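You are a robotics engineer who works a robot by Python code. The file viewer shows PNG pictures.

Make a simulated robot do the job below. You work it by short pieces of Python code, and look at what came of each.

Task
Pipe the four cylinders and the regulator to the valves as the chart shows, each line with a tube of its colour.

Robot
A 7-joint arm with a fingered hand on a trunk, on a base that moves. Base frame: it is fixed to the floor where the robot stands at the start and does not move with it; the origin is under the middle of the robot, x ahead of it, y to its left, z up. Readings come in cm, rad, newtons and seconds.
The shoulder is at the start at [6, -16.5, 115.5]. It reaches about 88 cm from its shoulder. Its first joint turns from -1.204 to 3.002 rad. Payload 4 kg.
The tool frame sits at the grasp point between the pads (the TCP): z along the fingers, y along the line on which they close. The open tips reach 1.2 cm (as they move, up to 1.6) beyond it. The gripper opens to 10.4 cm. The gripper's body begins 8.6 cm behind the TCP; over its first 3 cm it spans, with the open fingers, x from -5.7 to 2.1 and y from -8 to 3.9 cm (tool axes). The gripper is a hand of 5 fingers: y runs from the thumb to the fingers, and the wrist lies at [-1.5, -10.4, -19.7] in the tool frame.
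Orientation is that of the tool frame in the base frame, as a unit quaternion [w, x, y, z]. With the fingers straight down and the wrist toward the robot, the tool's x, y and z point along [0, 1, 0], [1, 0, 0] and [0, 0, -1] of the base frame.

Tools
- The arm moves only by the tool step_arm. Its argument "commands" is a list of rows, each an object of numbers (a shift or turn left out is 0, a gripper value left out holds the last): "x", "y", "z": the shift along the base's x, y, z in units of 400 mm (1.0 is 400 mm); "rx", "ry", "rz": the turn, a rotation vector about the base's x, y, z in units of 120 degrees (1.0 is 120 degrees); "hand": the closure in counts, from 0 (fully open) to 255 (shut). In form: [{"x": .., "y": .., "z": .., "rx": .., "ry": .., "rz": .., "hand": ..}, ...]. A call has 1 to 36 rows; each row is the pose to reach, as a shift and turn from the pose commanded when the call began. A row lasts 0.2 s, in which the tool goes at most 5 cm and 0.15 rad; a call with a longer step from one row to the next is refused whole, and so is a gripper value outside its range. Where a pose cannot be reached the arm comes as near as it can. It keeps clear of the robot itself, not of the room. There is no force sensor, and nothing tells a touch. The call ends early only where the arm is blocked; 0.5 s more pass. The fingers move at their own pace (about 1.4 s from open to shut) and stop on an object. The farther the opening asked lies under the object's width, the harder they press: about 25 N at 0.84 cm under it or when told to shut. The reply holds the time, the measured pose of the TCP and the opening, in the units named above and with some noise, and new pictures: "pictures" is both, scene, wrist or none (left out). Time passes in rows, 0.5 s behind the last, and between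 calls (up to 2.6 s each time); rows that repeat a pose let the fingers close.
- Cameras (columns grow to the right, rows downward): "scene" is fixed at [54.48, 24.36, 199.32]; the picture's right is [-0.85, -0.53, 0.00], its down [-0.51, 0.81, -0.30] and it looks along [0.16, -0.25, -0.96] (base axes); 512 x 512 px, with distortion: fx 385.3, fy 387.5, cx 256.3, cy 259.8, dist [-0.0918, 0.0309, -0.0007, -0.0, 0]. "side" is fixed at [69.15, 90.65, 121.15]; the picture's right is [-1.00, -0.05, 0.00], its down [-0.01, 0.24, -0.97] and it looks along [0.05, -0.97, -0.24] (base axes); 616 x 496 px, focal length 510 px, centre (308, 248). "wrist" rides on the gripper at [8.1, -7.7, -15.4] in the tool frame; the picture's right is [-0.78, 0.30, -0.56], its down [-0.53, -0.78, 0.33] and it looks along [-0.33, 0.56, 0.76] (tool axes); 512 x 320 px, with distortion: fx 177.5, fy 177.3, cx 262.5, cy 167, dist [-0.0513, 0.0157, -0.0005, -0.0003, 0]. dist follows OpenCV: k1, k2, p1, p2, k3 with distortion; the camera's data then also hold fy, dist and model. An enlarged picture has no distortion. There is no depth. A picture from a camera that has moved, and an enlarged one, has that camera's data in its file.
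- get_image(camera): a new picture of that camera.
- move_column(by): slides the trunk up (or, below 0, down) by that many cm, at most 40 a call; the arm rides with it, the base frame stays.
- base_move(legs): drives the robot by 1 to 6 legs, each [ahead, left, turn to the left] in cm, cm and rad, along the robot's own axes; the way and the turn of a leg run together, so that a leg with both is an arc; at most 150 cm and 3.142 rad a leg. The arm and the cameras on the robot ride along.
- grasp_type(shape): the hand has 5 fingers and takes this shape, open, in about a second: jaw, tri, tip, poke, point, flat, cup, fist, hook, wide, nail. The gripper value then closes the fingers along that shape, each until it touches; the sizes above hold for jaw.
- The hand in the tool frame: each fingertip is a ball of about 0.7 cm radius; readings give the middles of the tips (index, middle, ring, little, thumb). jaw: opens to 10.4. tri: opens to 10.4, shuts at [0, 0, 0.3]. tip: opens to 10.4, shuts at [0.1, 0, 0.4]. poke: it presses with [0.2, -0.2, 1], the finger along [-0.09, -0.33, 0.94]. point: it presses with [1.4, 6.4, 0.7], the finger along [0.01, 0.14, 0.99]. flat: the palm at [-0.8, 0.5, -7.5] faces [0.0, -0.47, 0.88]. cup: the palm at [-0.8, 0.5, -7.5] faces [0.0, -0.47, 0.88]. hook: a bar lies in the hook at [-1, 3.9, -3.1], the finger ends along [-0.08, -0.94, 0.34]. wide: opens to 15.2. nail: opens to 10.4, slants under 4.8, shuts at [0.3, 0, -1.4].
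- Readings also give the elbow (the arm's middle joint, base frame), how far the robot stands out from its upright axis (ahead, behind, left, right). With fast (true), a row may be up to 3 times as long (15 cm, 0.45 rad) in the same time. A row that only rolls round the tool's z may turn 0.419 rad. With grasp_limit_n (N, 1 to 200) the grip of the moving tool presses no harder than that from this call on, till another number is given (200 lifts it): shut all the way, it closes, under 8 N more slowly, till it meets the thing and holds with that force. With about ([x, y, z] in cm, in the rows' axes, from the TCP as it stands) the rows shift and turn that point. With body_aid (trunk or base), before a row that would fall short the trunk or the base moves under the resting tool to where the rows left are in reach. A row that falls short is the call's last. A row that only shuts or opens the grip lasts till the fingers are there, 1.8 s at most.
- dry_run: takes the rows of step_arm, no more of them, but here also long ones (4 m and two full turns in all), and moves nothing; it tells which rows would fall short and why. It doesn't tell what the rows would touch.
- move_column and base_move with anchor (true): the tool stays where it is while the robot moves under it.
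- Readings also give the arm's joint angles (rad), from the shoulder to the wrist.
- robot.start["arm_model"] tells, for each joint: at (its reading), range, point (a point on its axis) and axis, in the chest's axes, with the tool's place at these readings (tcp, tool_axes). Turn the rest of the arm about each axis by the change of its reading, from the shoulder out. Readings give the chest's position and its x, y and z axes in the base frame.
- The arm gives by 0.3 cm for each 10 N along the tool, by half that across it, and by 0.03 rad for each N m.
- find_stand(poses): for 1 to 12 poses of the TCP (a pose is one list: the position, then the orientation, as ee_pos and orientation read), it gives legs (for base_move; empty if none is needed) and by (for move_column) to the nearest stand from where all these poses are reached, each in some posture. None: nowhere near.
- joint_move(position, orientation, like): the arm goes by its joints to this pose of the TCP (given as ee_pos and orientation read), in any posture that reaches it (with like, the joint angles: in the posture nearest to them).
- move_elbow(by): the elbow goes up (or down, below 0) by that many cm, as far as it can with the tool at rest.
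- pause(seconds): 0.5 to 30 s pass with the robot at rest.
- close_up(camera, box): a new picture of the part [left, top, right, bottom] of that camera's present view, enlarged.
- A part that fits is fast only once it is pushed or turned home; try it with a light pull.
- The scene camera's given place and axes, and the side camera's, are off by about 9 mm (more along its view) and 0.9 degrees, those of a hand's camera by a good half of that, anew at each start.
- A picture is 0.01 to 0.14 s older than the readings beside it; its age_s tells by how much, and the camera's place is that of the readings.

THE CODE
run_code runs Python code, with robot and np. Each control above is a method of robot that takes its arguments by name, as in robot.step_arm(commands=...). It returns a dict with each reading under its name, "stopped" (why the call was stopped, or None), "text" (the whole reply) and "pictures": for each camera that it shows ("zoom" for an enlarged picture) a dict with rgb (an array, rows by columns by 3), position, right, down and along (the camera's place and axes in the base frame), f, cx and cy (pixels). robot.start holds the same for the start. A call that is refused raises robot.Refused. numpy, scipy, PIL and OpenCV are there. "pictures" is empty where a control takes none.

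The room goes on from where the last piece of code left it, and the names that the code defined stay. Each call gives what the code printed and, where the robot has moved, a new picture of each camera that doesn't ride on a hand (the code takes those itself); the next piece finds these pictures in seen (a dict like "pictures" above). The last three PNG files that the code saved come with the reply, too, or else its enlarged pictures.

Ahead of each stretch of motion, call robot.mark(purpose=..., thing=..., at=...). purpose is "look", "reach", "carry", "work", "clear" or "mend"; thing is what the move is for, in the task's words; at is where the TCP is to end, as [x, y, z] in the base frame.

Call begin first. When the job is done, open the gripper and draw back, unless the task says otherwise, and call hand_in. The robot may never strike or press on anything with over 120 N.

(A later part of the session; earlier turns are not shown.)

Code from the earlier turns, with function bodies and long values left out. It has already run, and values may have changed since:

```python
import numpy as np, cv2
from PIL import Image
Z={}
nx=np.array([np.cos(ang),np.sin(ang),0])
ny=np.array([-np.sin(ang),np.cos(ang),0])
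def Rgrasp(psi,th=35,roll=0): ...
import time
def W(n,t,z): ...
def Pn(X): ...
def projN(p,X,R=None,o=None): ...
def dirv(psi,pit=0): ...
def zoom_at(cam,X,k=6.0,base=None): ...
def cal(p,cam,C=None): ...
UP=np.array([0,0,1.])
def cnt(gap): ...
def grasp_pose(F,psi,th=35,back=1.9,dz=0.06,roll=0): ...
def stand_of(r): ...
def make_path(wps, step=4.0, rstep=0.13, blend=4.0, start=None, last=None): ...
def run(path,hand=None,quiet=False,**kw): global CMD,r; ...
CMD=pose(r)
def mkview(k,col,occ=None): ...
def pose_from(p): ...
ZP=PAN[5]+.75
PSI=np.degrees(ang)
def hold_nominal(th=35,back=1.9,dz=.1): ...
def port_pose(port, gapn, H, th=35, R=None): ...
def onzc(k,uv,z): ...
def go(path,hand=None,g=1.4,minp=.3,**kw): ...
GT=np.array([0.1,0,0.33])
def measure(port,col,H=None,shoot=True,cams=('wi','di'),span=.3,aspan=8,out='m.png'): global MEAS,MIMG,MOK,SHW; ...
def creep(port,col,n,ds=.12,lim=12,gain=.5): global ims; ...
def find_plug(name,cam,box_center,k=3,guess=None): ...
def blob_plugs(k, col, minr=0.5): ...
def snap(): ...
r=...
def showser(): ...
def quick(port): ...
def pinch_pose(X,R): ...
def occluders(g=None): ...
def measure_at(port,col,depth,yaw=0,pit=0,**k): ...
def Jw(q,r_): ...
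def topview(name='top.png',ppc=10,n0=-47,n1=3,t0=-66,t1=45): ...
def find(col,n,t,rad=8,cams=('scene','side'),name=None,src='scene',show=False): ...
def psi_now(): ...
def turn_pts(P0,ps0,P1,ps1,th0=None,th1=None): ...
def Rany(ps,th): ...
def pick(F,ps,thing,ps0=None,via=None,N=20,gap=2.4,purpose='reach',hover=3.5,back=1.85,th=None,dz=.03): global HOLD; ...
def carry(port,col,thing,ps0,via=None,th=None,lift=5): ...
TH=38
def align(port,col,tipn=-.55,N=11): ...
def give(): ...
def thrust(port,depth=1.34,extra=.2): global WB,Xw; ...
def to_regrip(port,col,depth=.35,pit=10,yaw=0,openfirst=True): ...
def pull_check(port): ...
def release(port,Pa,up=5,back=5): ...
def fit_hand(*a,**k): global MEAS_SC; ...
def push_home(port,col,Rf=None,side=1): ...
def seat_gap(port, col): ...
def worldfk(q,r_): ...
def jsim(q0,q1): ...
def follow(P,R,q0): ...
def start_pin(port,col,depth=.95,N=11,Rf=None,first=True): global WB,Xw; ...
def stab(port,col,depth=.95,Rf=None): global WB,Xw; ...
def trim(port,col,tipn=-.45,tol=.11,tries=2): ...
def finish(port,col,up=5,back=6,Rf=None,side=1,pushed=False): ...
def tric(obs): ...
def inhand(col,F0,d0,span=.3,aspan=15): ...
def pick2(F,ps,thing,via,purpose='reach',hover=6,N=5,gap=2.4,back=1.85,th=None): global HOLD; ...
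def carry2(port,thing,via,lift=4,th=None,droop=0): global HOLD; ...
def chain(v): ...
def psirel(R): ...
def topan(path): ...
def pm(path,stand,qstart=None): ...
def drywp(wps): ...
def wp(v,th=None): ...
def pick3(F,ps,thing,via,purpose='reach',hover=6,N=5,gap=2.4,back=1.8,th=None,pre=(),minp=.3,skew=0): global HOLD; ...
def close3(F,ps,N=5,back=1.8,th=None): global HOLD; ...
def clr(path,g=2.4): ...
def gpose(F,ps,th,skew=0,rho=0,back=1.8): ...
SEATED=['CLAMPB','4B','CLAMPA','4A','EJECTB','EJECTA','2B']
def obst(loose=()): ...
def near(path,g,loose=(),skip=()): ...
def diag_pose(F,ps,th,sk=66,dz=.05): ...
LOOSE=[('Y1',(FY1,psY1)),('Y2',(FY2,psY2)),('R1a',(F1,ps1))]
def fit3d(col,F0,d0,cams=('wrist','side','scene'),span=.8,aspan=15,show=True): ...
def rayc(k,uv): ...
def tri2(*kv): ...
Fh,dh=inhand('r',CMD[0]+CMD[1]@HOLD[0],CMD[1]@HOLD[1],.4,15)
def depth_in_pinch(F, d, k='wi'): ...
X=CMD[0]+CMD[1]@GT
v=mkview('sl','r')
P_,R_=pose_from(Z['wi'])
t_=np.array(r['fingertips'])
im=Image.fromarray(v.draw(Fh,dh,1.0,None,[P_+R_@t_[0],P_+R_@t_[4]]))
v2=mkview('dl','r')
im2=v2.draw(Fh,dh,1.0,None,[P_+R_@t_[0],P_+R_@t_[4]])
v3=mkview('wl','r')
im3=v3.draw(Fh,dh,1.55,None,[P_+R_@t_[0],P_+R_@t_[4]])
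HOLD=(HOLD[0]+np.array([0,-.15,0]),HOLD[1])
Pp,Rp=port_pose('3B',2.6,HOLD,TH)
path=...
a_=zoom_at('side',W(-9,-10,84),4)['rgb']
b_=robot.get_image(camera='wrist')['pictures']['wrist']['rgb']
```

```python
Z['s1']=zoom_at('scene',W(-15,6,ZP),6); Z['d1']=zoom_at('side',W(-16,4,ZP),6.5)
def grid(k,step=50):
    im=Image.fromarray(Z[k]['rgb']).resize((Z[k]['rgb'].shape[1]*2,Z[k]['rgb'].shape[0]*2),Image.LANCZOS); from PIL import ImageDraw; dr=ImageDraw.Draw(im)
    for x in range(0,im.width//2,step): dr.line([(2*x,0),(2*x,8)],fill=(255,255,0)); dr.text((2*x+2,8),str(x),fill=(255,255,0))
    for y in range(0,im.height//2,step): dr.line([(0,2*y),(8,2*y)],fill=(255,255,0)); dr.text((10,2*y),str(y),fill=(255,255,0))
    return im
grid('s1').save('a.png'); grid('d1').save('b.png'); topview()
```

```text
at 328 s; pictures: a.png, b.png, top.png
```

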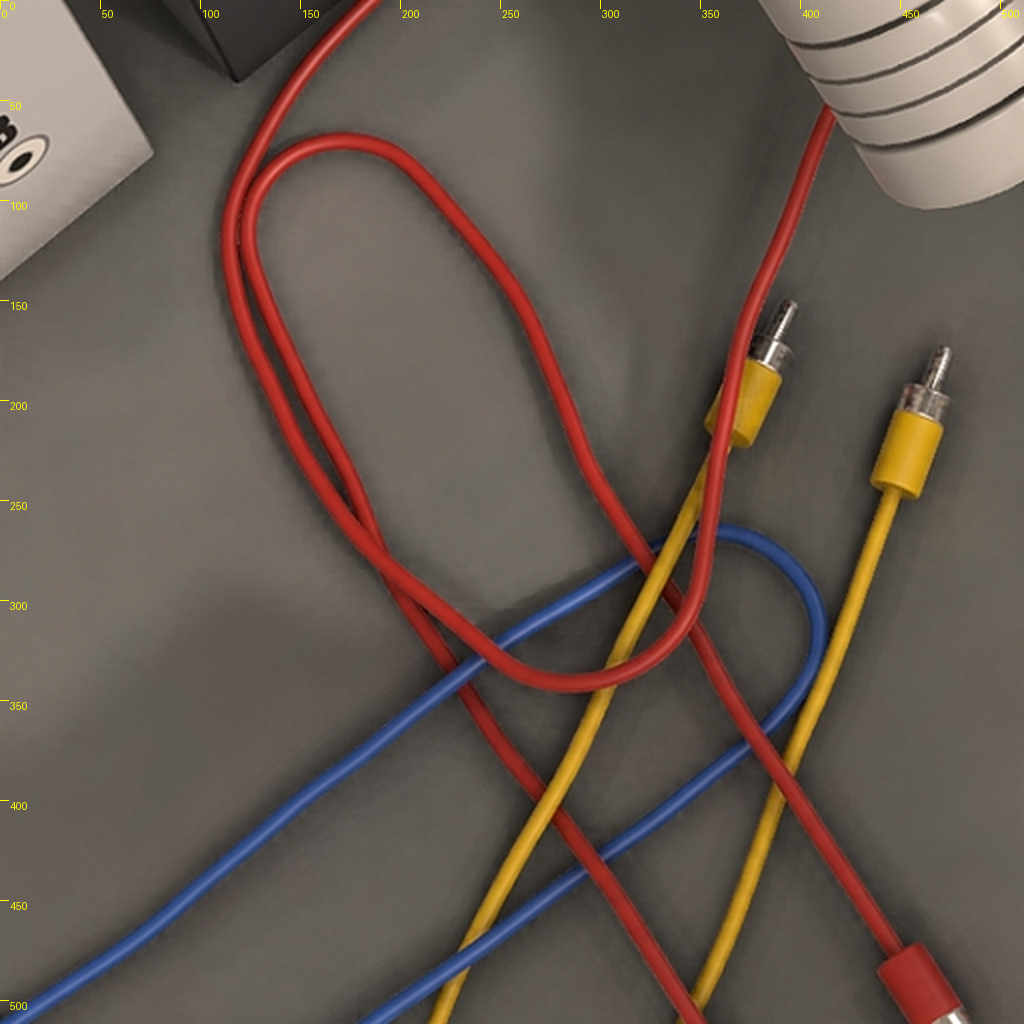

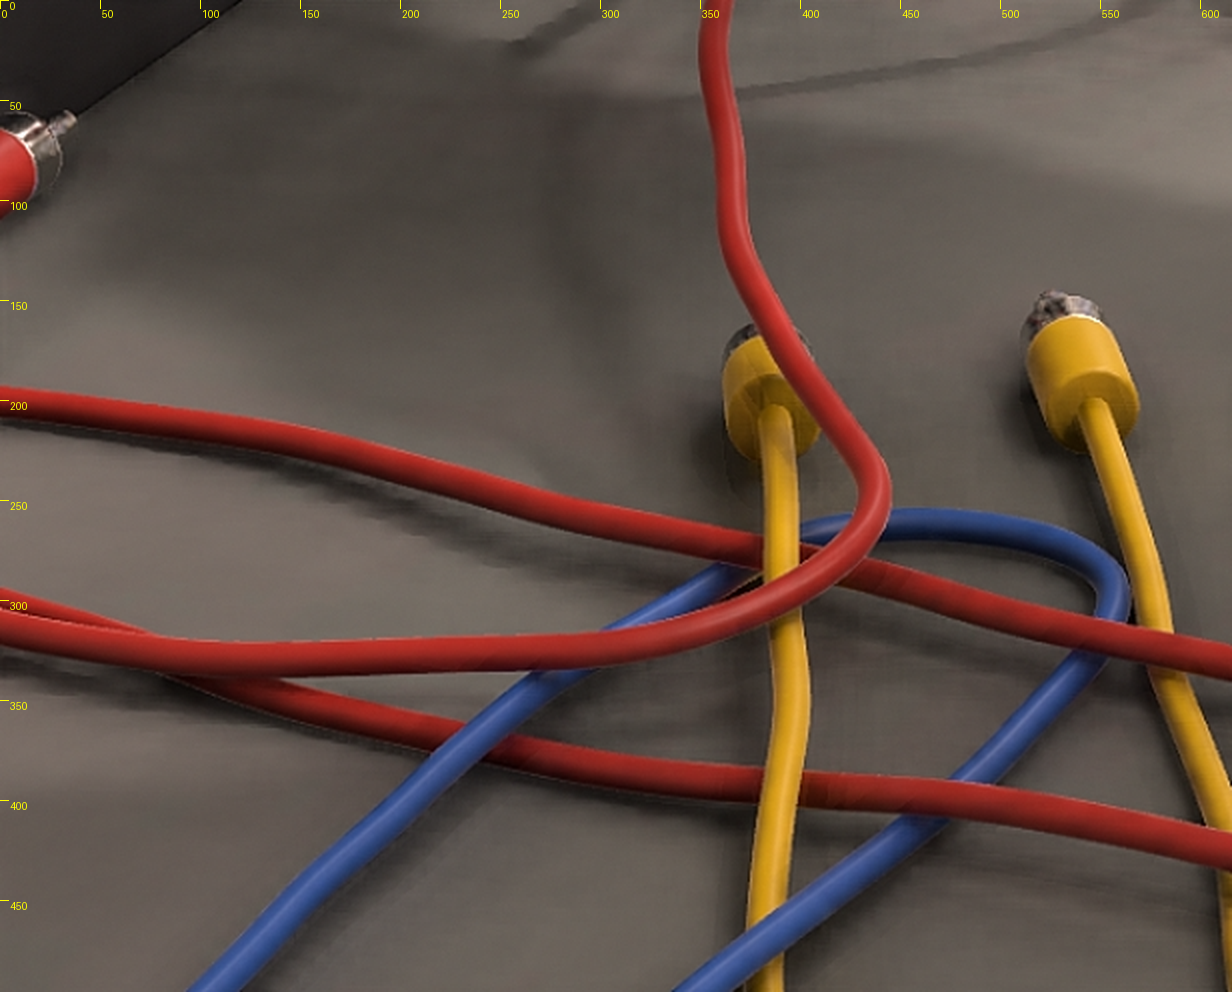

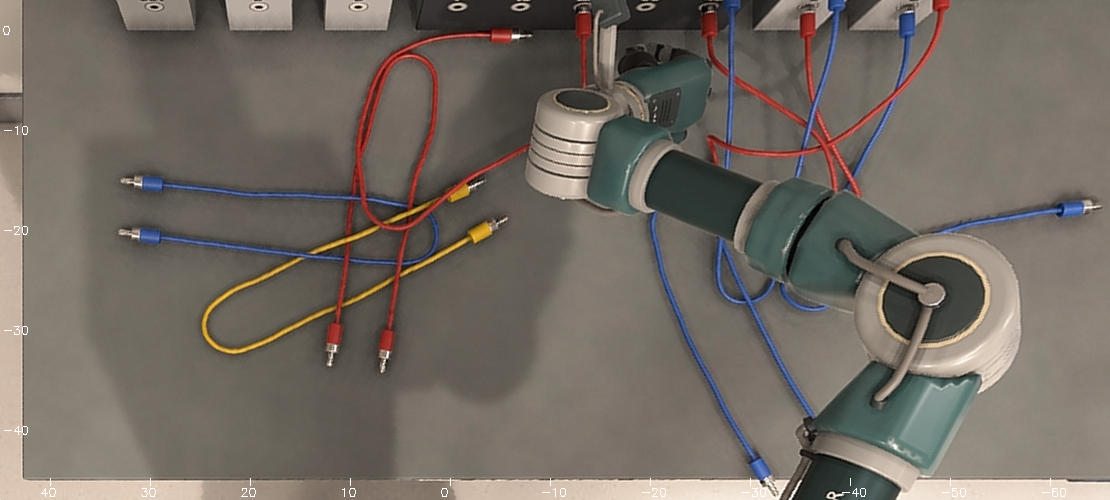

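```python
def trace(ks,pts,kd,poly,z0=82.0,z1=86):
    v=mkview(kd,'r'); poly=np.array(poly,float); dense=np.vstack([np.linspace(a,b,30) for a,b in zip(poly[:-1],poly[1:])]); out=[]
    for uv in pts:
        zs=np.arange(z0,z1,.02); X=np.array([onzc(ks,uv,z) for z in zs]); q=projN(v.p,X,v.R,v.o); e=np.linalg.norm(q[:,None]-dense[None],axis=2).min(1); i=e.argmin(); out.append(X[i]); print(uv,Pn(X[i]).round(2),e[i].round(1))
    return np.array(out)
TB=trace('s1',[(175,258),(195,287),(220,308),(245,326),(270,339),(290,341),(315,335),(340,318),(350,290),(355,260)],'d1',[(0,313),(100,328),(200,328),(300,323),(350,312),(400,292),(430,268),(437,245),(425,220),(405,190),(385,160),(368,120),(363,60),(357,10)])
print('R2 left'); _=trace('s1',[(215,315),(250,370)],'d1',[(100,335),(200,360),(300,382),(400,395),(500,402)])
print('blue'); _=trace('s1',[(240,330),(280,303)],'d1',[(150,450),(220,380),(280,335),(330,308),(370,285)])
print('yellow'); _=trace('s1',[(290,370),(315,318)],'d1',[(383,490),(392,400),(396,350),(391,280),(388,210)],82,83.6)
```

```text
(175, 258) [-11.59   9.04  82.58] 1.0
(195, 287) [-13.62   9.3   82.92] 1.2
(220, 308) [-15.43   9.08  83.08] 1.5
(245, 326) [-17.11   8.75  83.26] 0.9
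(270, 339) [-18.58   8.26  83.46] 0.7
(290, 341) [-19.41   7.58  83.64] 0.3
(315, 335) [-20.57   6.58  85.72] 0.2
(340, 318) [-20.41   4.93  84.28] 6.9
(350, 290) [-19.52   3.53  83.84] 0.1
(355, 260) [-18.54   2.29  84.06] 0.4
R2 left
(215, 315) [-15.31   9.47  82.28] 0.6
(250, 370) [-18.84  10.04  82.38] 0.8
blue
(240, 330) [-16.95   9.06  82.74] 0.1
(280, 303) [-17.2    6.56  82.48] 0.3
yellow
(290, 370) [-20.46   8.56  83.16] 0.2
(315, 318) [-19.2    5.78  83.  ] 0.3
at 328 s; pictures: none, as the robot has not moved
```

```python
Xt=W(-18.55,8.27,83.42); tht=26
Rg=Rgrasp(PSI+14,tht); Pg=Xt-Rg@GT
path=make_path([(W(-10,-15,94),Rgrasp(PSI,34)),(Pg+UP*7,Rg),(Pg+UP*1,Rg)],step=4,rstep=.135,blend=4)+[(Pg+UP*.4,Rg),(Pg,Rg)]
Pd=W(-38,3,83.6); Rd=Rgrasp(PSI+5,20)
carry=make_path([(Pg+UP*9-nx*2,Rg),(Pd+UP*8,Rd),(Pd,Rd)],step=3,rstep=.12,blend=4,start=(Pg,Rg))
print(pm(path+carry,stand_of(r)))
print(drywp([(W(-10,-15,94),Rgrasp(PSI,34)),(Pg+UP*7,Rg),(Pg,Rg),(Pg+UP*9-nx*2,Rg),(Pd+UP*8,Rd),(Pd,Rd)])[:300]); near(path,1.6,LOOSE[:2])
```

```text
[(0.3, [1.7, 0.6, -2.1, 1.6, -2.3, 1.5, -0.1], [1.8, -0.1, -2.2, 2.2, -1.7, 1.6, 0.7]), (-0.06, [2.0, 0.3, -2.6, 1.6, 1.1, -1.2, -3.0], [2.1, -0.4, -2.4, 2.2, 1.7, -1.1, -2.5])]
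every row is in reach
fingertips at the last pose, as now bent (base frame): [[62.5, 9.9, 83.2], [60.0, 11.2, 87.7], [58.3, 11.9, 88.0], [57.1, 12.2, 88.2], [62.6, 11.1, 83.3]]
near: {}
at 328 s; pictures: scene, side
```

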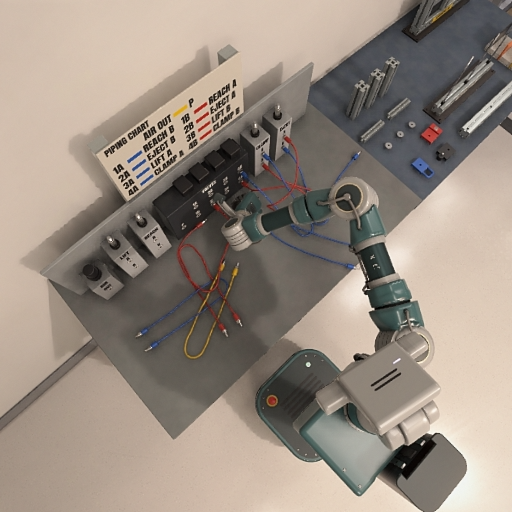

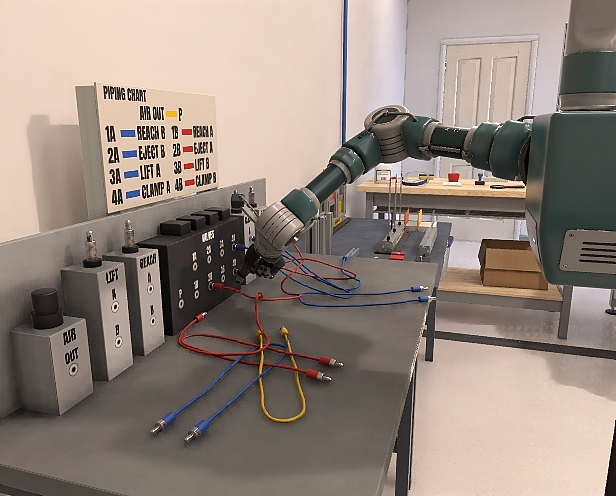

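```python
robot.mark(purpose='mend',thing='middle of the red tube, to draw it off the panel',at=Pg.round(1).tolist())
go(path,cnt(1.5),1.5); time.sleep(.15); print(r['fingertips'][0],r['fingertips'][4])
Image.fromarray(np.hstack([zoom_at('wrist',Xt,5)['rgb'],zoom_at('side',Xt,12)['rgb'][88:408]])).save('a.png')
```

```text
clear: panel [4.6, 0.0, 0.0] bench [1.8, 1.0, 13.0]
t 331.1 TCP(n,t,z) [-18.73   8.35  83.57] gap 1.37 q [1.621, 0.023, -2.098, 1.644, -2.037, 1.663, 0.068] elb [-32. -12. 117.] H 116.12 stopped None | err [ 0.08  0.12 -0.1 ] [-0.02  0.12 -0.35]
[0.08, 1.38, 0.46] [-0.03, -1.51, 0.3]
at 331 s; pictures: scene, side, a.png
```

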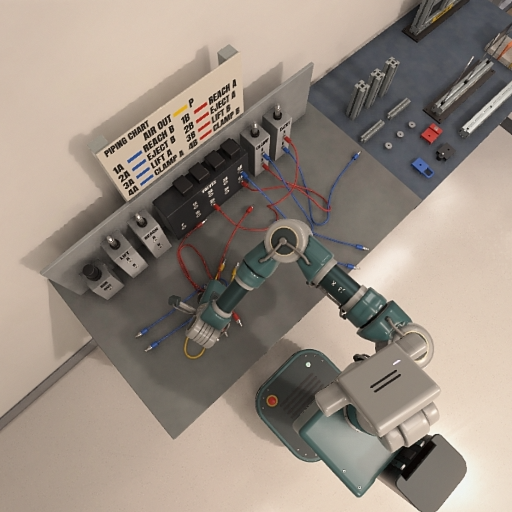

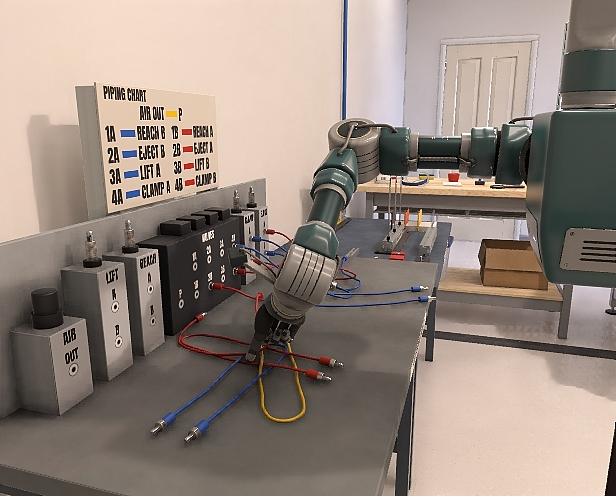

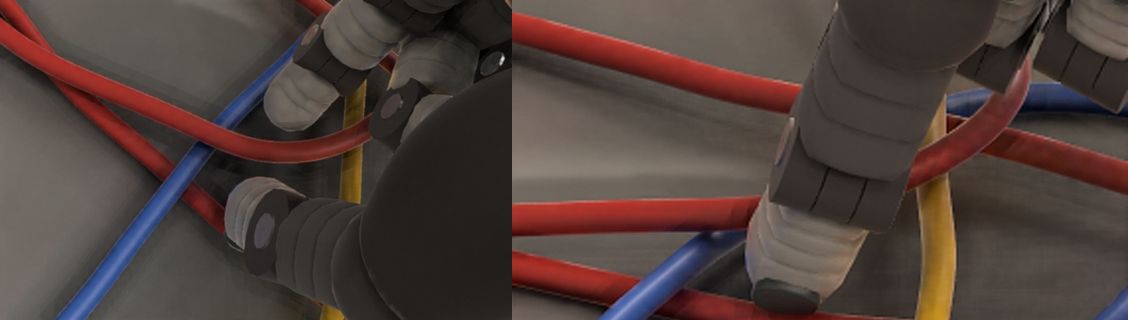

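```python
run([CMD],255,grasp_limit_n=6,quiet=True); print(r['fingertips'][0],r['fingertips'][4])
im0=np.hstack([zoom_at('wrist',Xt,5)['rgb'],zoom_at('side',Xt,12)['rgb'][88:408]])
robot.mark(purpose='mend',thing='red tube, drawn off the panel by its middle',at=Pd.round(1).tolist())
first=make_path([(Pg+UP*8.5-nx*2,Rg),(Pd+UP*8,Rd)],step=3,rstep=.12,blend=4)
go(first,None,.4); time.sleep(.2); print(r['fingertips'][0],r['fingertips'][4])
X=CMD[0]+CMD[1]@GT
Image.fromarray(np.vstack([im0,np.hstack([zoom_at('wrist',X,4)['rgb'],zoom_at('side',X,8)['rgb'][88:408]])])).save('a.png')
Image.fromarray(zoom_at('side',W(-18,-4,85),2.4)['rgb']).save('b.png'); topview()
```

```text
[0.2, 0.52, 0.59] [0.11, -1.06, 0.33]
clear: panel [17.8, 1.0, 0.0] bench [2.9, 1.0, 0.0]
t 335.9 TCP(n,t,z) [-37.87   2.99  91.73] gap 0.0 q [1.834, 0.037, -1.977, 2.238, -1.546, 1.82, 0.618] elb [-33. -12. 124.] H 116.34 stopped None | err [ 0.12 -0.05  0.13] [-0.04  0.11 -0.2 ]
[0.2, 0.52, 0.59] [0.06, -0.96, 0.43]
at 337 s; pictures: scene, side, a.png, b.png, top.png
```

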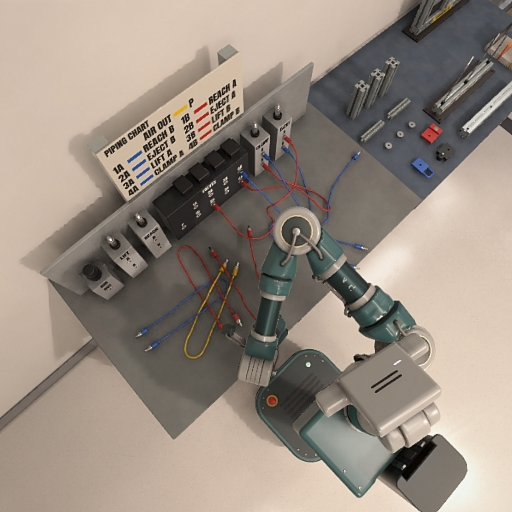

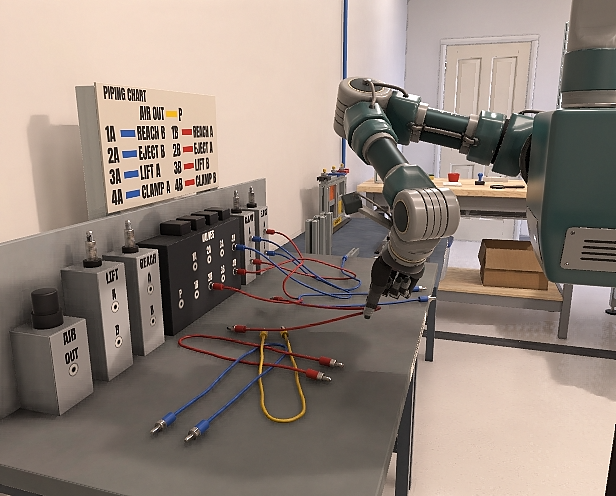

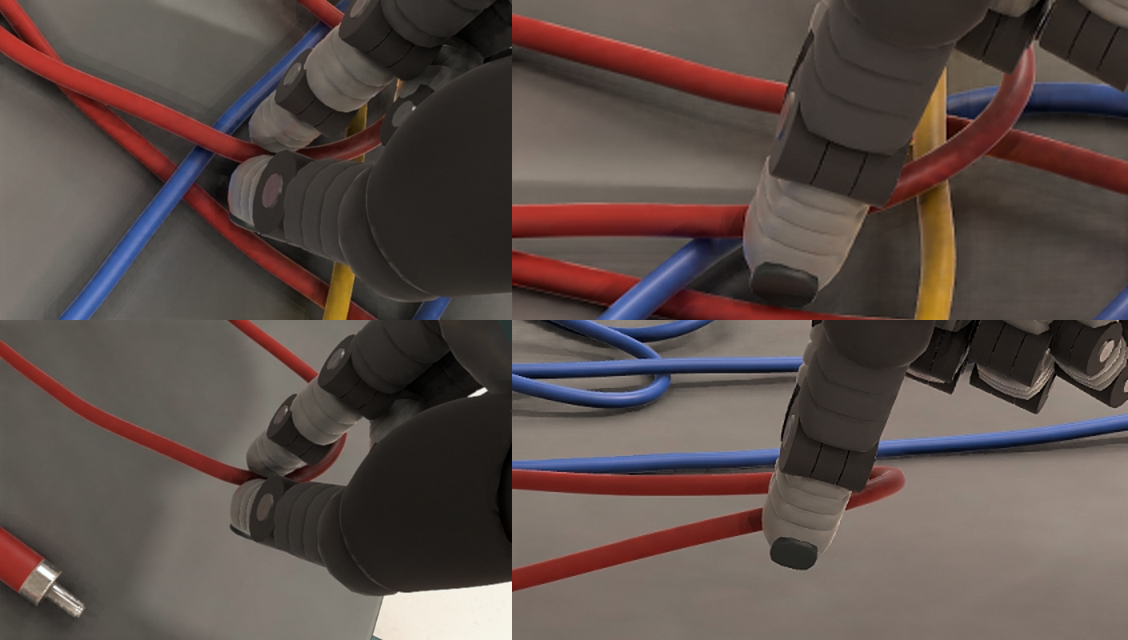

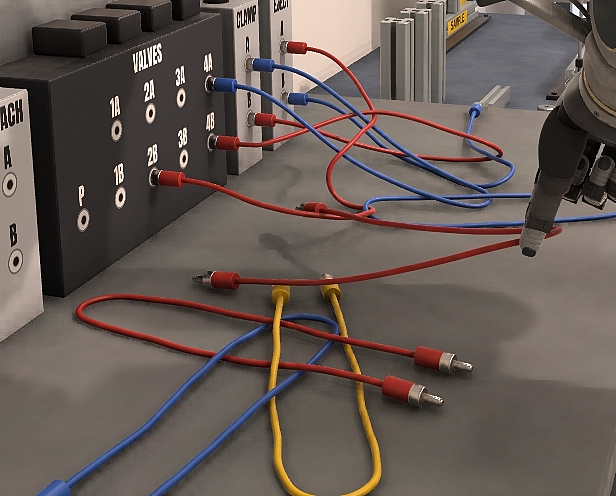

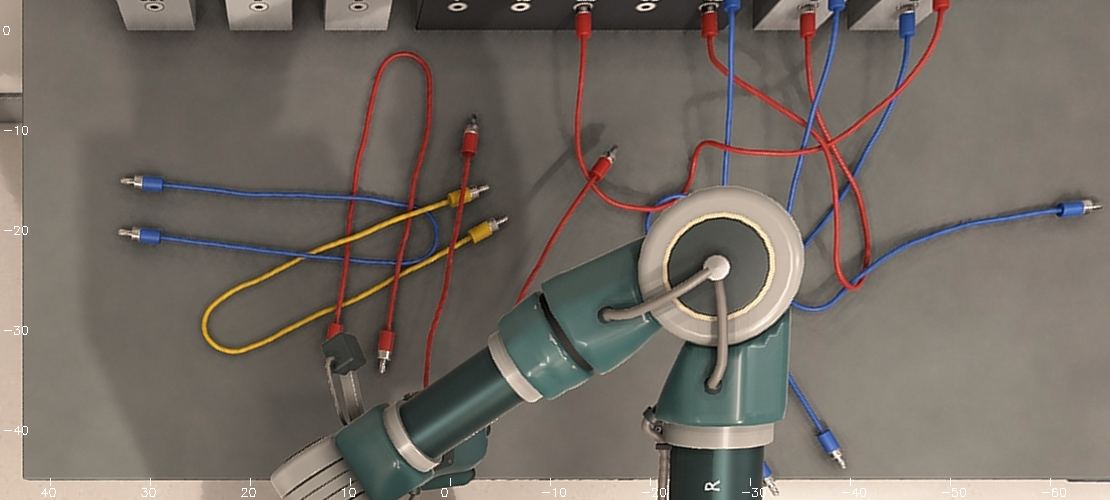

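```python
Pd=W(-37.5,-3,83.7); Rd=Rgrasp(PSI+2,20)
go(make_path([(Pd+UP*2.5,Rd),(Pd,Rd)],step=3,rstep=.12,blend=2),None,.4)
Ph=W(-24,-11,92); Rh=Rgrasp(PSI-18,20)
robot.mark(purpose='reach',thing='red plug for 3B',at=W(-13,-16,84).round(1).tolist())
path=[(Pd,Rd)]+make_path([(Pd+UP*5+nx*1,Rd),(Ph,Rh)],step=3.4,rstep=.13,blend=3)
go(path,cnt(2.4),2.4); time.sleep(.2)
Z['wi']=zoom_at('wrist',W(-13,-15,83.5),3); Image.fromarray(Z['wi']['rgb']).resize((1024,640)).save('a.png')
Image.fromarray(zoom_at('side',W(-14,-10,84),4.5)['rgb']).save('b.png'); topview()
```

```text
clear: panel [33.1, 18.0, 3.0] bench [1.9, 1.0, 5.0]
t 338.2 TCP(n,t,z) [-37.63  -3.02  83.6 ] gap 0.0 q [1.695, 0.133, -2.224, 2.26, -1.801, 1.721, 0.679] elb [-32. -15. 119.] H 116.34 stopped None | err [-0.13  0.02 -0.1 ] [0.34 0.26 0.06]
clear: panel [16.9, 18.0, 8.0] bench [1.9, 1.0, 0.0]
t 341.6 TCP(n,t,z) [-24.12 -11.07  92.05] gap 2.27 q [1.918, 0.438, -2.173, 1.953, -1.618, 1.747, 0.281] elb [-36. -25. 126.] H 116.24 stopped None | err [-0.14 -0.04  0.05] [0.02 0.07 0.28]
at 342 s; pictures: scene, side, a.png, b.png, top.png
```

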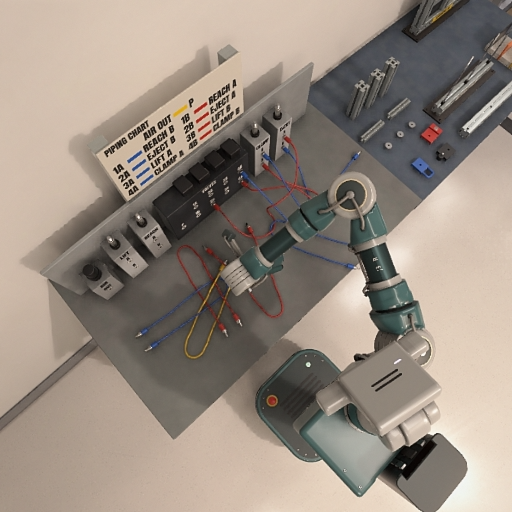

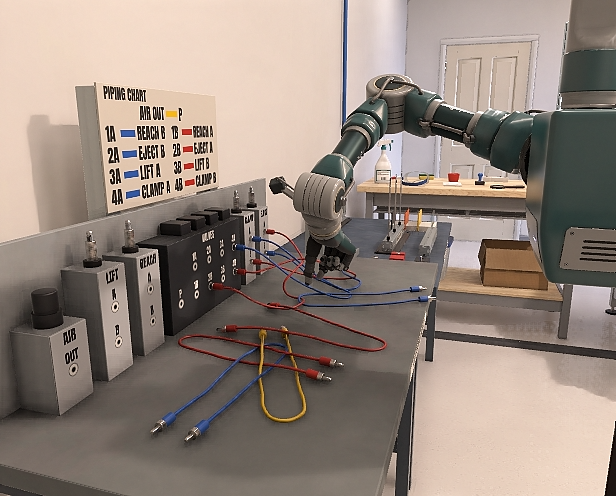

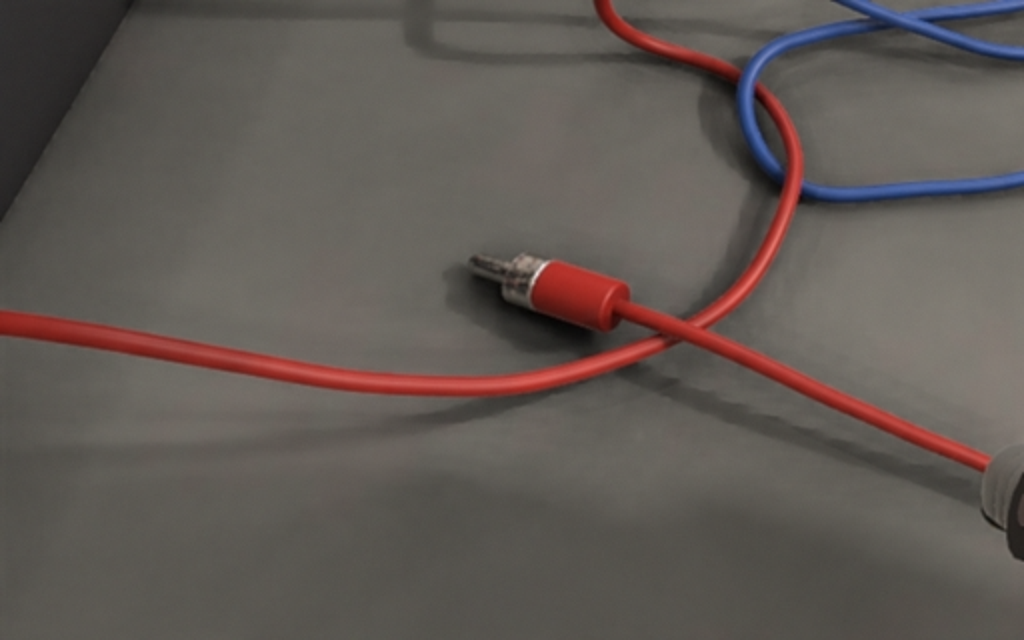

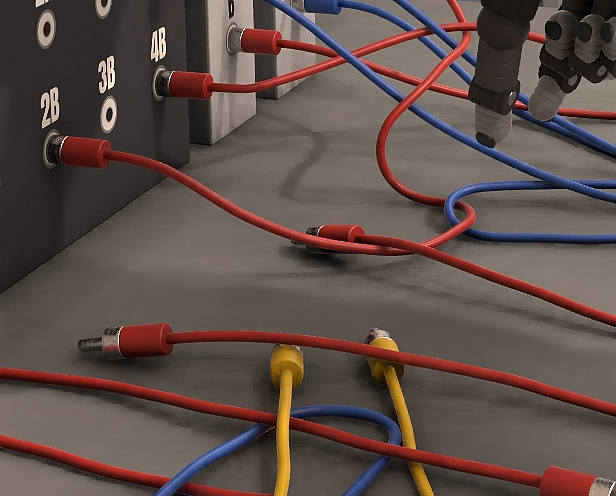

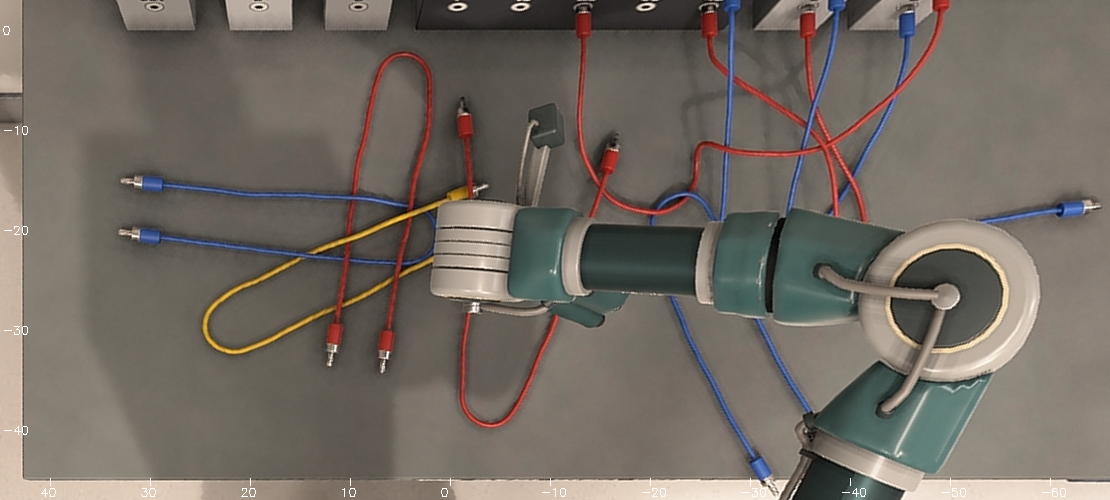

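```python
Z['d1']=zoom_at('side',W(-13,-15.5,83.2),12)
X_=onzc('wi',(254,138),82.7); print(Pn(X_))
Fq,dq=fit3d('r',X_,dirv(PSI-14,-14),span=.5,aspan=12)
grid('d1').save('a.png')
```

```text
[-11.442 -16.434  82.7  ]
[-11.75 -16.2   82.68] psi -17.4 pitch -11.6 [np.float64(0.949), np.float64(0.949)]
at 342 s; pictures: l.png, a.png
```

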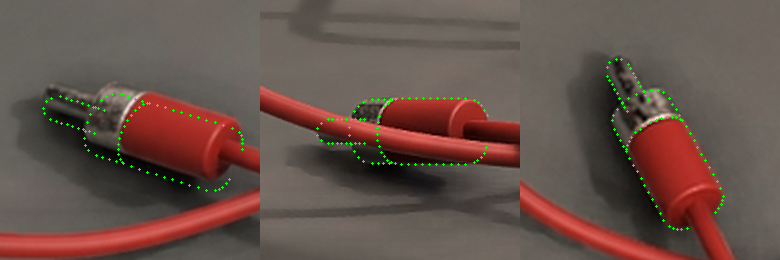

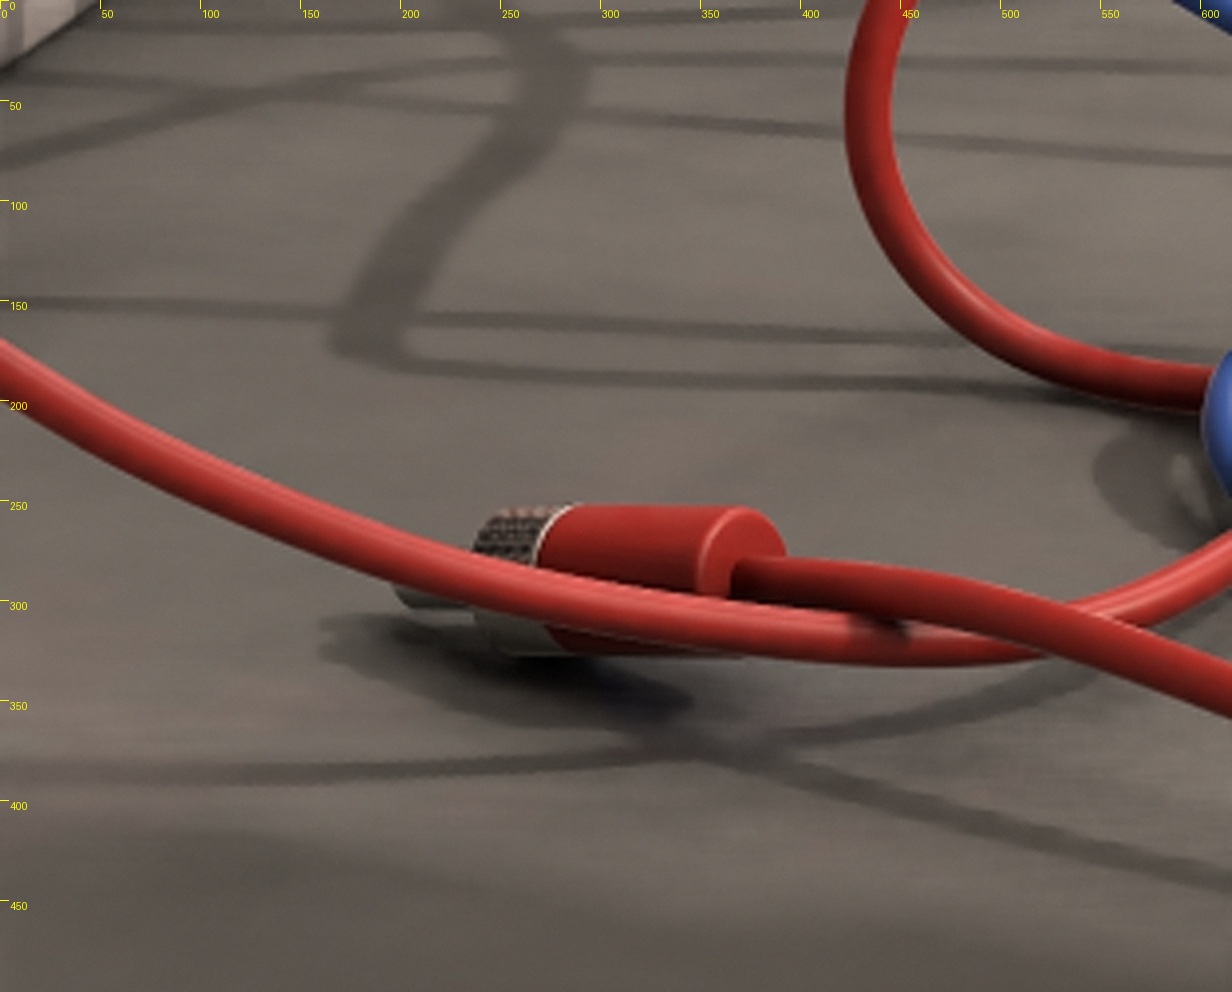

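```python
S3=trace('wi',[(170,189),(200,193),(230,194),(260,191),(290,185),(315,176)],'d1',[(0,185),(100,238),(200,280),(300,305),(400,320),(480,320),(550,308)])
Fq,dq=fit3d('r',Fq,dq,cams=('wrist','side'),span=.35,aspan=6)
lq=np.cross(UP,dq); lq/=np.linalg.norm(lq)
for X in S3: print(((X-Fq)@dq).round(2),((X-Fq)@lq).round(2),X[2].round(2))
```

```text
(170, 189) [ -9.41 -12.48  85.16] 1.5
(200, 193) [-10.46 -12.56  84.7 ] 1.2
(230, 194) [-11.55 -12.78  84.26] 1.5
(260, 191) [-12.68 -13.19  83.82] 0.5
(290, 185) [-13.86 -13.77  83.42] 0.3
(315, 176) [-14.87 -14.49  83.08] 1.7
[-11.65 -16.51  82.56] psi -17.6 pitch -11.6 [np.float64(0.736), np.float64(0.735)]
0.37 4.51 85.16
-0.49 4.12 84.7
-1.36 3.58 84.26
-2.19 2.85 83.82
-3.05 1.94 83.42
-3.71 0.95 83.08
at 342 s; pictures: l.png
```

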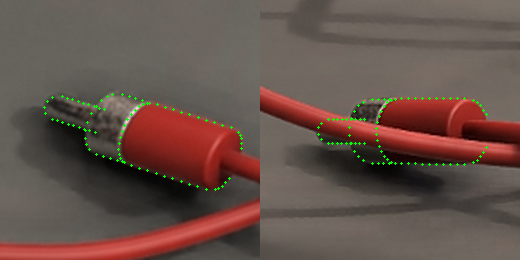

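```python
COLOR='r'
psq=np.degrees(np.arctan2(dq[1],dq[0])); thg=32
Rg=Rgrasp(psq,thg); C_=Fq-1.8*dq; C_[2]=82.72; Pg=C_-Rg@GT
robot.mark(purpose='reach',thing='red plug for 3B',at=Pg.round(1).tolist())
path=make_path([(Pg+UP*4.5,Rg),(Pg+UP*.8,Rg)],step=3.4,rstep=.135,blend=3)+[(Pg+UP*.3,Rg),(Pg,Rg)]
near(path,2.1); go(path,cnt(2.1),2.1); time.sleep(.15)
F3,d3=fit3d('r',Fq,dirv(psq,-7),cams=('wrist','side'),span=.35,aspan=8)
P_,R_=pose_from(Z['wl']); t_=np.array(r['fingertips']); l_=np.cross(UP,d3); l_/=np.linalg.norm(l_); u_=np.cross(d3,l_)
for i in (0,4):
    X=P_+R_@t_[i]-F3; print('tip',i,'along %.2f left %.2f up %.2f'%(X@d3,X@l_,X@u_))
Image.fromarray(np.hstack([Z['wl']['rgb'],Z['dl']['rgb'][88:408]])).save('a.png')
```

```text
near: {}
clear: panel [10.1, 18.0, 5.0] bench [1.1, 1.0, 8.0]
t 343.9 TCP(n,t,z) [-13.46 -15.84  83.28] gap 2.01 q [1.67, 0.417, -2.241, 1.611, -2.004, 1.618, 0.239] elb [-34. -25. 118.] H 116.15 stopped None | err [0.13 0.02 0.33] [-0.02 -0.07 -0.16]
[-11.32 -16.47  82.69] psi -20.6 pitch -0.4 [np.float64(0.468), np.float64(0.468)]
tip 0 along -1.80 left -1.92 up 0.03
tip 4 along -2.10 left 1.59 up 0.16
at 344 s; pictures: scene, side, l.png, a.png
```

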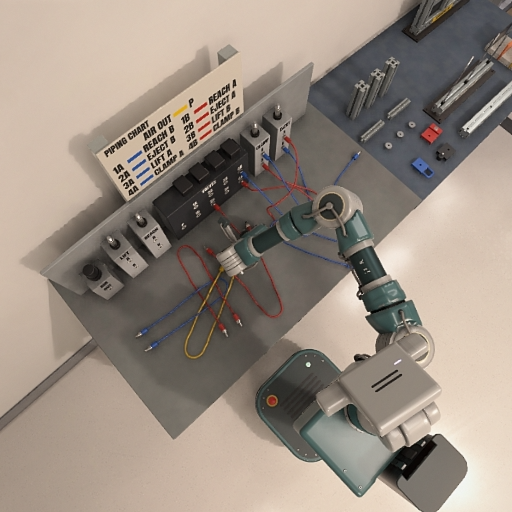

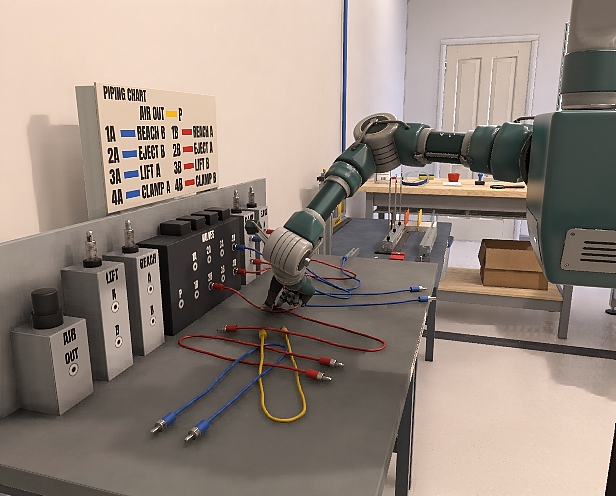

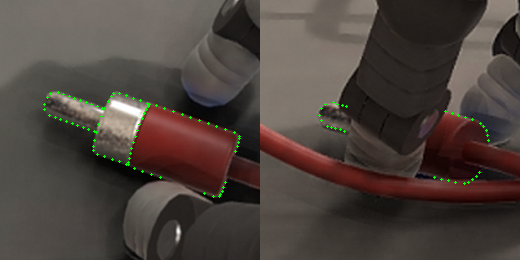

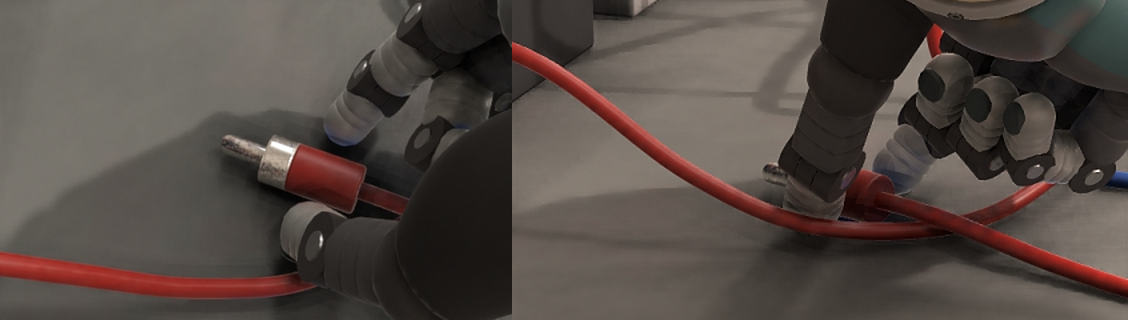

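```python
run([(CMD[0]+d3*.15,CMD[1])],255,grasp_limit_n=5,quiet=True); print('closed',r['fingertips'][0],r['fingertips'][4])
HOLD=hold_nominal(32,1.8,.15); HOLD=(HOLD[0]+np.array([0,-.15,0]),HOLD[1])
Pp,Rp=port_pose('3B',2.5,HOLD,32)
robot.mark(purpose='carry',thing='red plug to 3B',at=(Pp+nx*2.5).round(1).tolist())
go(make_path([(CMD[0]+UP*3.6+nx*.5-ny*.3,CMD[1]),(Pp-nx*2.5,Rp),(Pp-nx*.4,Rp)],step=3,rstep=.125,blend=2.5)+[(Pp,Rp)]); time.sleep(.25); print(r['fingertips'][0],r['fingertips'][4])
measure('3B','r',span=.45,aspan=14); ok=False
if MOK: ok=start_pin('3B','r',first=False,N=9)
print(ok)
```

```text
closed [0.14, 1.11, 0.52] [0.26, -1.46, 0.36]
clear: panel [3.6, 0.0, 7.0] bench [2.0, 1.0, 0.0]
t 346.7 TCP(n,t,z) [ -4.41 -18.1   88.02] gap 0.48 q [1.744, 0.51, -2.213, 1.496, -2.154, 1.393, -0.194] elb [-36. -28. 120.] H 115.94 stopped None | err [0.16 0.   0.1 ] [ 0.19 -0.11  0.18]
[0.14, 1.11, 0.52] [0.1, -1.33, 0.23]
3B tip [-1.16  0.1  -0.26] yaw 1.4 pitch -2.0 | pinch back 1.71 up 0.10 | match [0.85, 0.84] [-0.15  0.03 -0.04] fit [0.49  0.49  0.489]
3B tip [-0.65  0.06 -0.12] yaw -2.2 pitch -0.8 | pinch back 1.66 up 0.17 | match [0.83, 0.86] [-0.08  0.09 -0.06] fit [0.483 0.483 0.482]
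3B tip [-0.52 -0.01 -0.05] yaw -0.2 pitch 0.1 | pinch back 1.61 up -0.01 | match [0.82, 0.86] [-0.05  0.07 -0.04] fit [0.485 0.483 0.483]
3B tip [0.66 0.02 0.02] yaw 0.8 pitch 2.0 | pinch back 2.35 up -0.37 | match [0.78, 0.62] [-0.02  0.01 -0.01] fit [0.417 0.399 0.399]
True
at 352 s; pictures: scene, side, m.png, a.png
```

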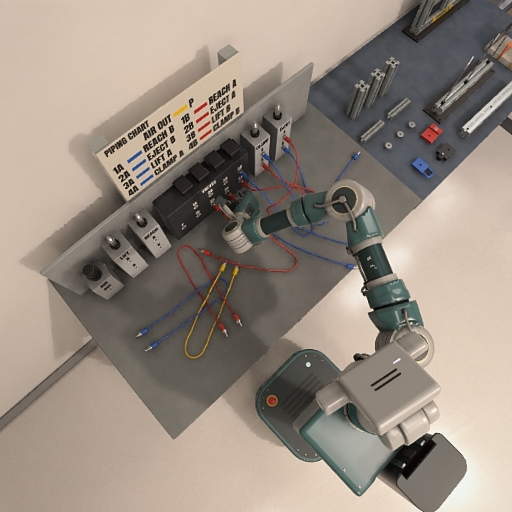

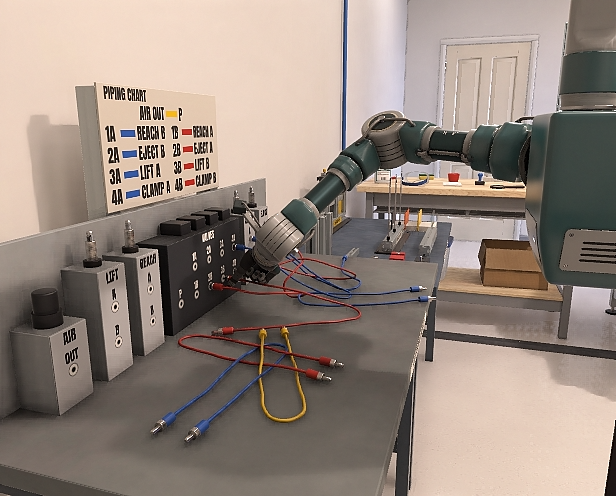

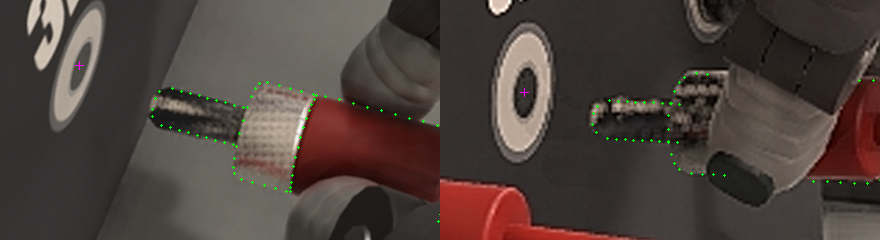

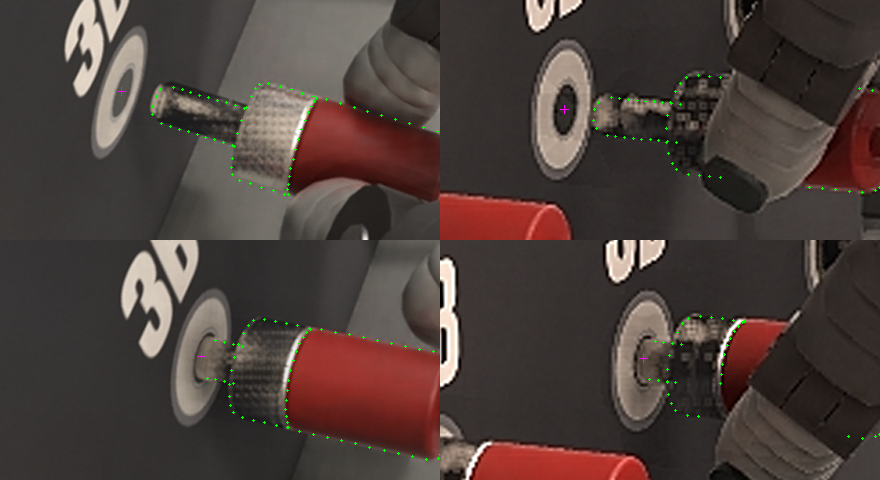

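```python
ok=finish('3B','r',up=7,back=8); print(ok)
if ok: SEATED.append('3B')
topview()
```

```text
lead [0.71 0.5  0.24] [0.1, 1.18, 0.36] [-0.19, -0.95, 0.2] err [-0.53 -0.58 -0.19]
3B stand-off -0.03 (edge 0.48)
pull lag [ 0.2   0.18 -0.13]
3B stand-off 0.01 (edge 0.52)
3B stand-off 0.03 (edge 0.79)
True
at 359 s; pictures: scene, side, a.png, top.png
```

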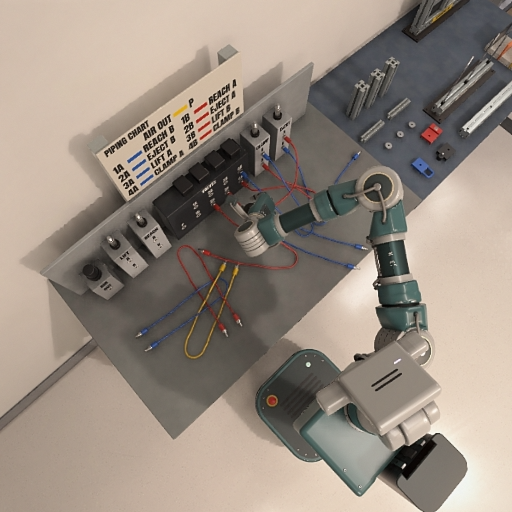

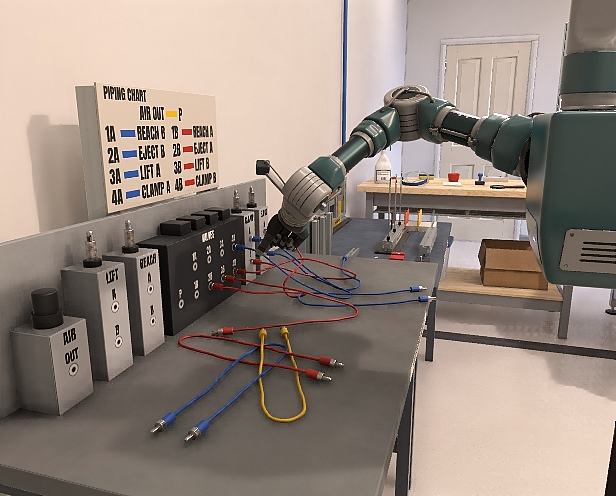

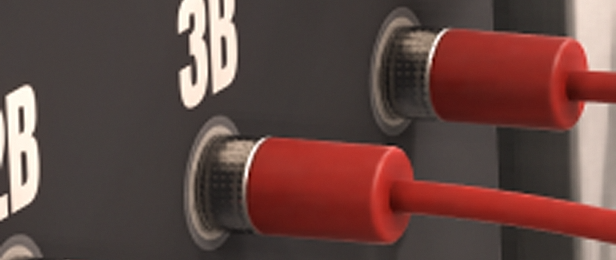

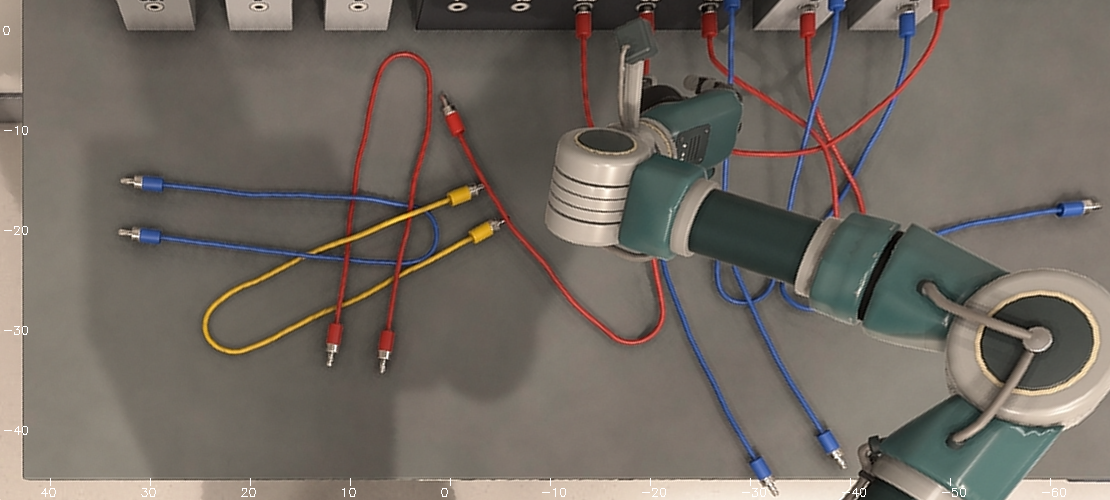

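```python
FY1,psY1=find('y',-16,-2.3,2,name='Y1',cams=('scene','side'))
FY2,psY2=find('y',-19.6,-4.5,2,name='Y2',cams=('scene','side'))
F1,ps1=find('r',-8,0.3,2.5,name='R1a',cams=('scene','side'))
H_=hold_nominal(34,1.8,.2)
def chain2(F,ps,via,port,th=34):
    Pg,Rg=grasp_pose(F,ps,th,1.8,.03); Pp,Rp=port_pose(port,0,H_,th)
    return [(Pg,Rg)]+make_path([(Pg+UP*5,Rg)]+[wp(v,th) for v in via]+[(Pp-nx*5,Rp),(Pp,Rp)],step=3,rstep=.125,start=(Pg,Rg))
cY=chain2(FY1,psY1,[(-16,10,89,-40),(-15,24,89,-8)],'OUT'); cR=chain2(F1,ps1,[(-13,12,89,10)],'LIFTB')
cB=chain2(W(-15,31.7,ZP),PSI+83,[(-14,20,89,40)],'REACHB'); c3=chain2(W(-12,-14,ZP),PSI,[],'3A')
cR2=chain2(W(-33,6.6,ZP),PSI+170,[(-38,-5,88,225),(-38,-25,88,270),(-25,-18,90,330)],'1B')
for tb in (15,20,25,30):
    for nb in (-72,):
        st=(nb,tb,0,115.5); print(tb,[(None if x is None else (x[0][0],x[0][2][3])) for x in (pm(c,st) for c in (cY,cR,cB,c3,cR2))])
Image.fromarray(zoom_at('scene',W(-15,-2,ZP),10)['rgb']).save('a.png')
```

```text
found [([-16.0, -2.5], -67, np.float64(0.41))]
Y1 [-16.    -2.49  82.64] psi 292.6 score 0.34
found [([-19.4, -4.5], -60, np.float64(0.4))]
Y2 [-19.45  -4.57  82.64] psi 299.6 score 0.39
found [([-7.9, 0.3], 24, np.float64(0.4))]
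R1a [-7.91  0.29 82.64] psi 23.6 score 0.35
15 [None, (0.3, 0.9), (0.19, 1.2), (0.38, 1.4), (0.13, 1.4)]
20 [(0.11, 0.6), (0.28, 1.0), (0.18, 1.3), (0.34, 1.4), (0.12, 1.4)]
25 [(0.2, 0.9), (0.25, 1.2), (0.21, 1.3), (0.3, 1.3), (0.09, 1.4)]
30 [(0.21, 1.0), (0.22, 1.3), (0.21, 1.4), (0.29, 1.2), (0.09, 1.4)]
at 359 s; pictures: a.png
```

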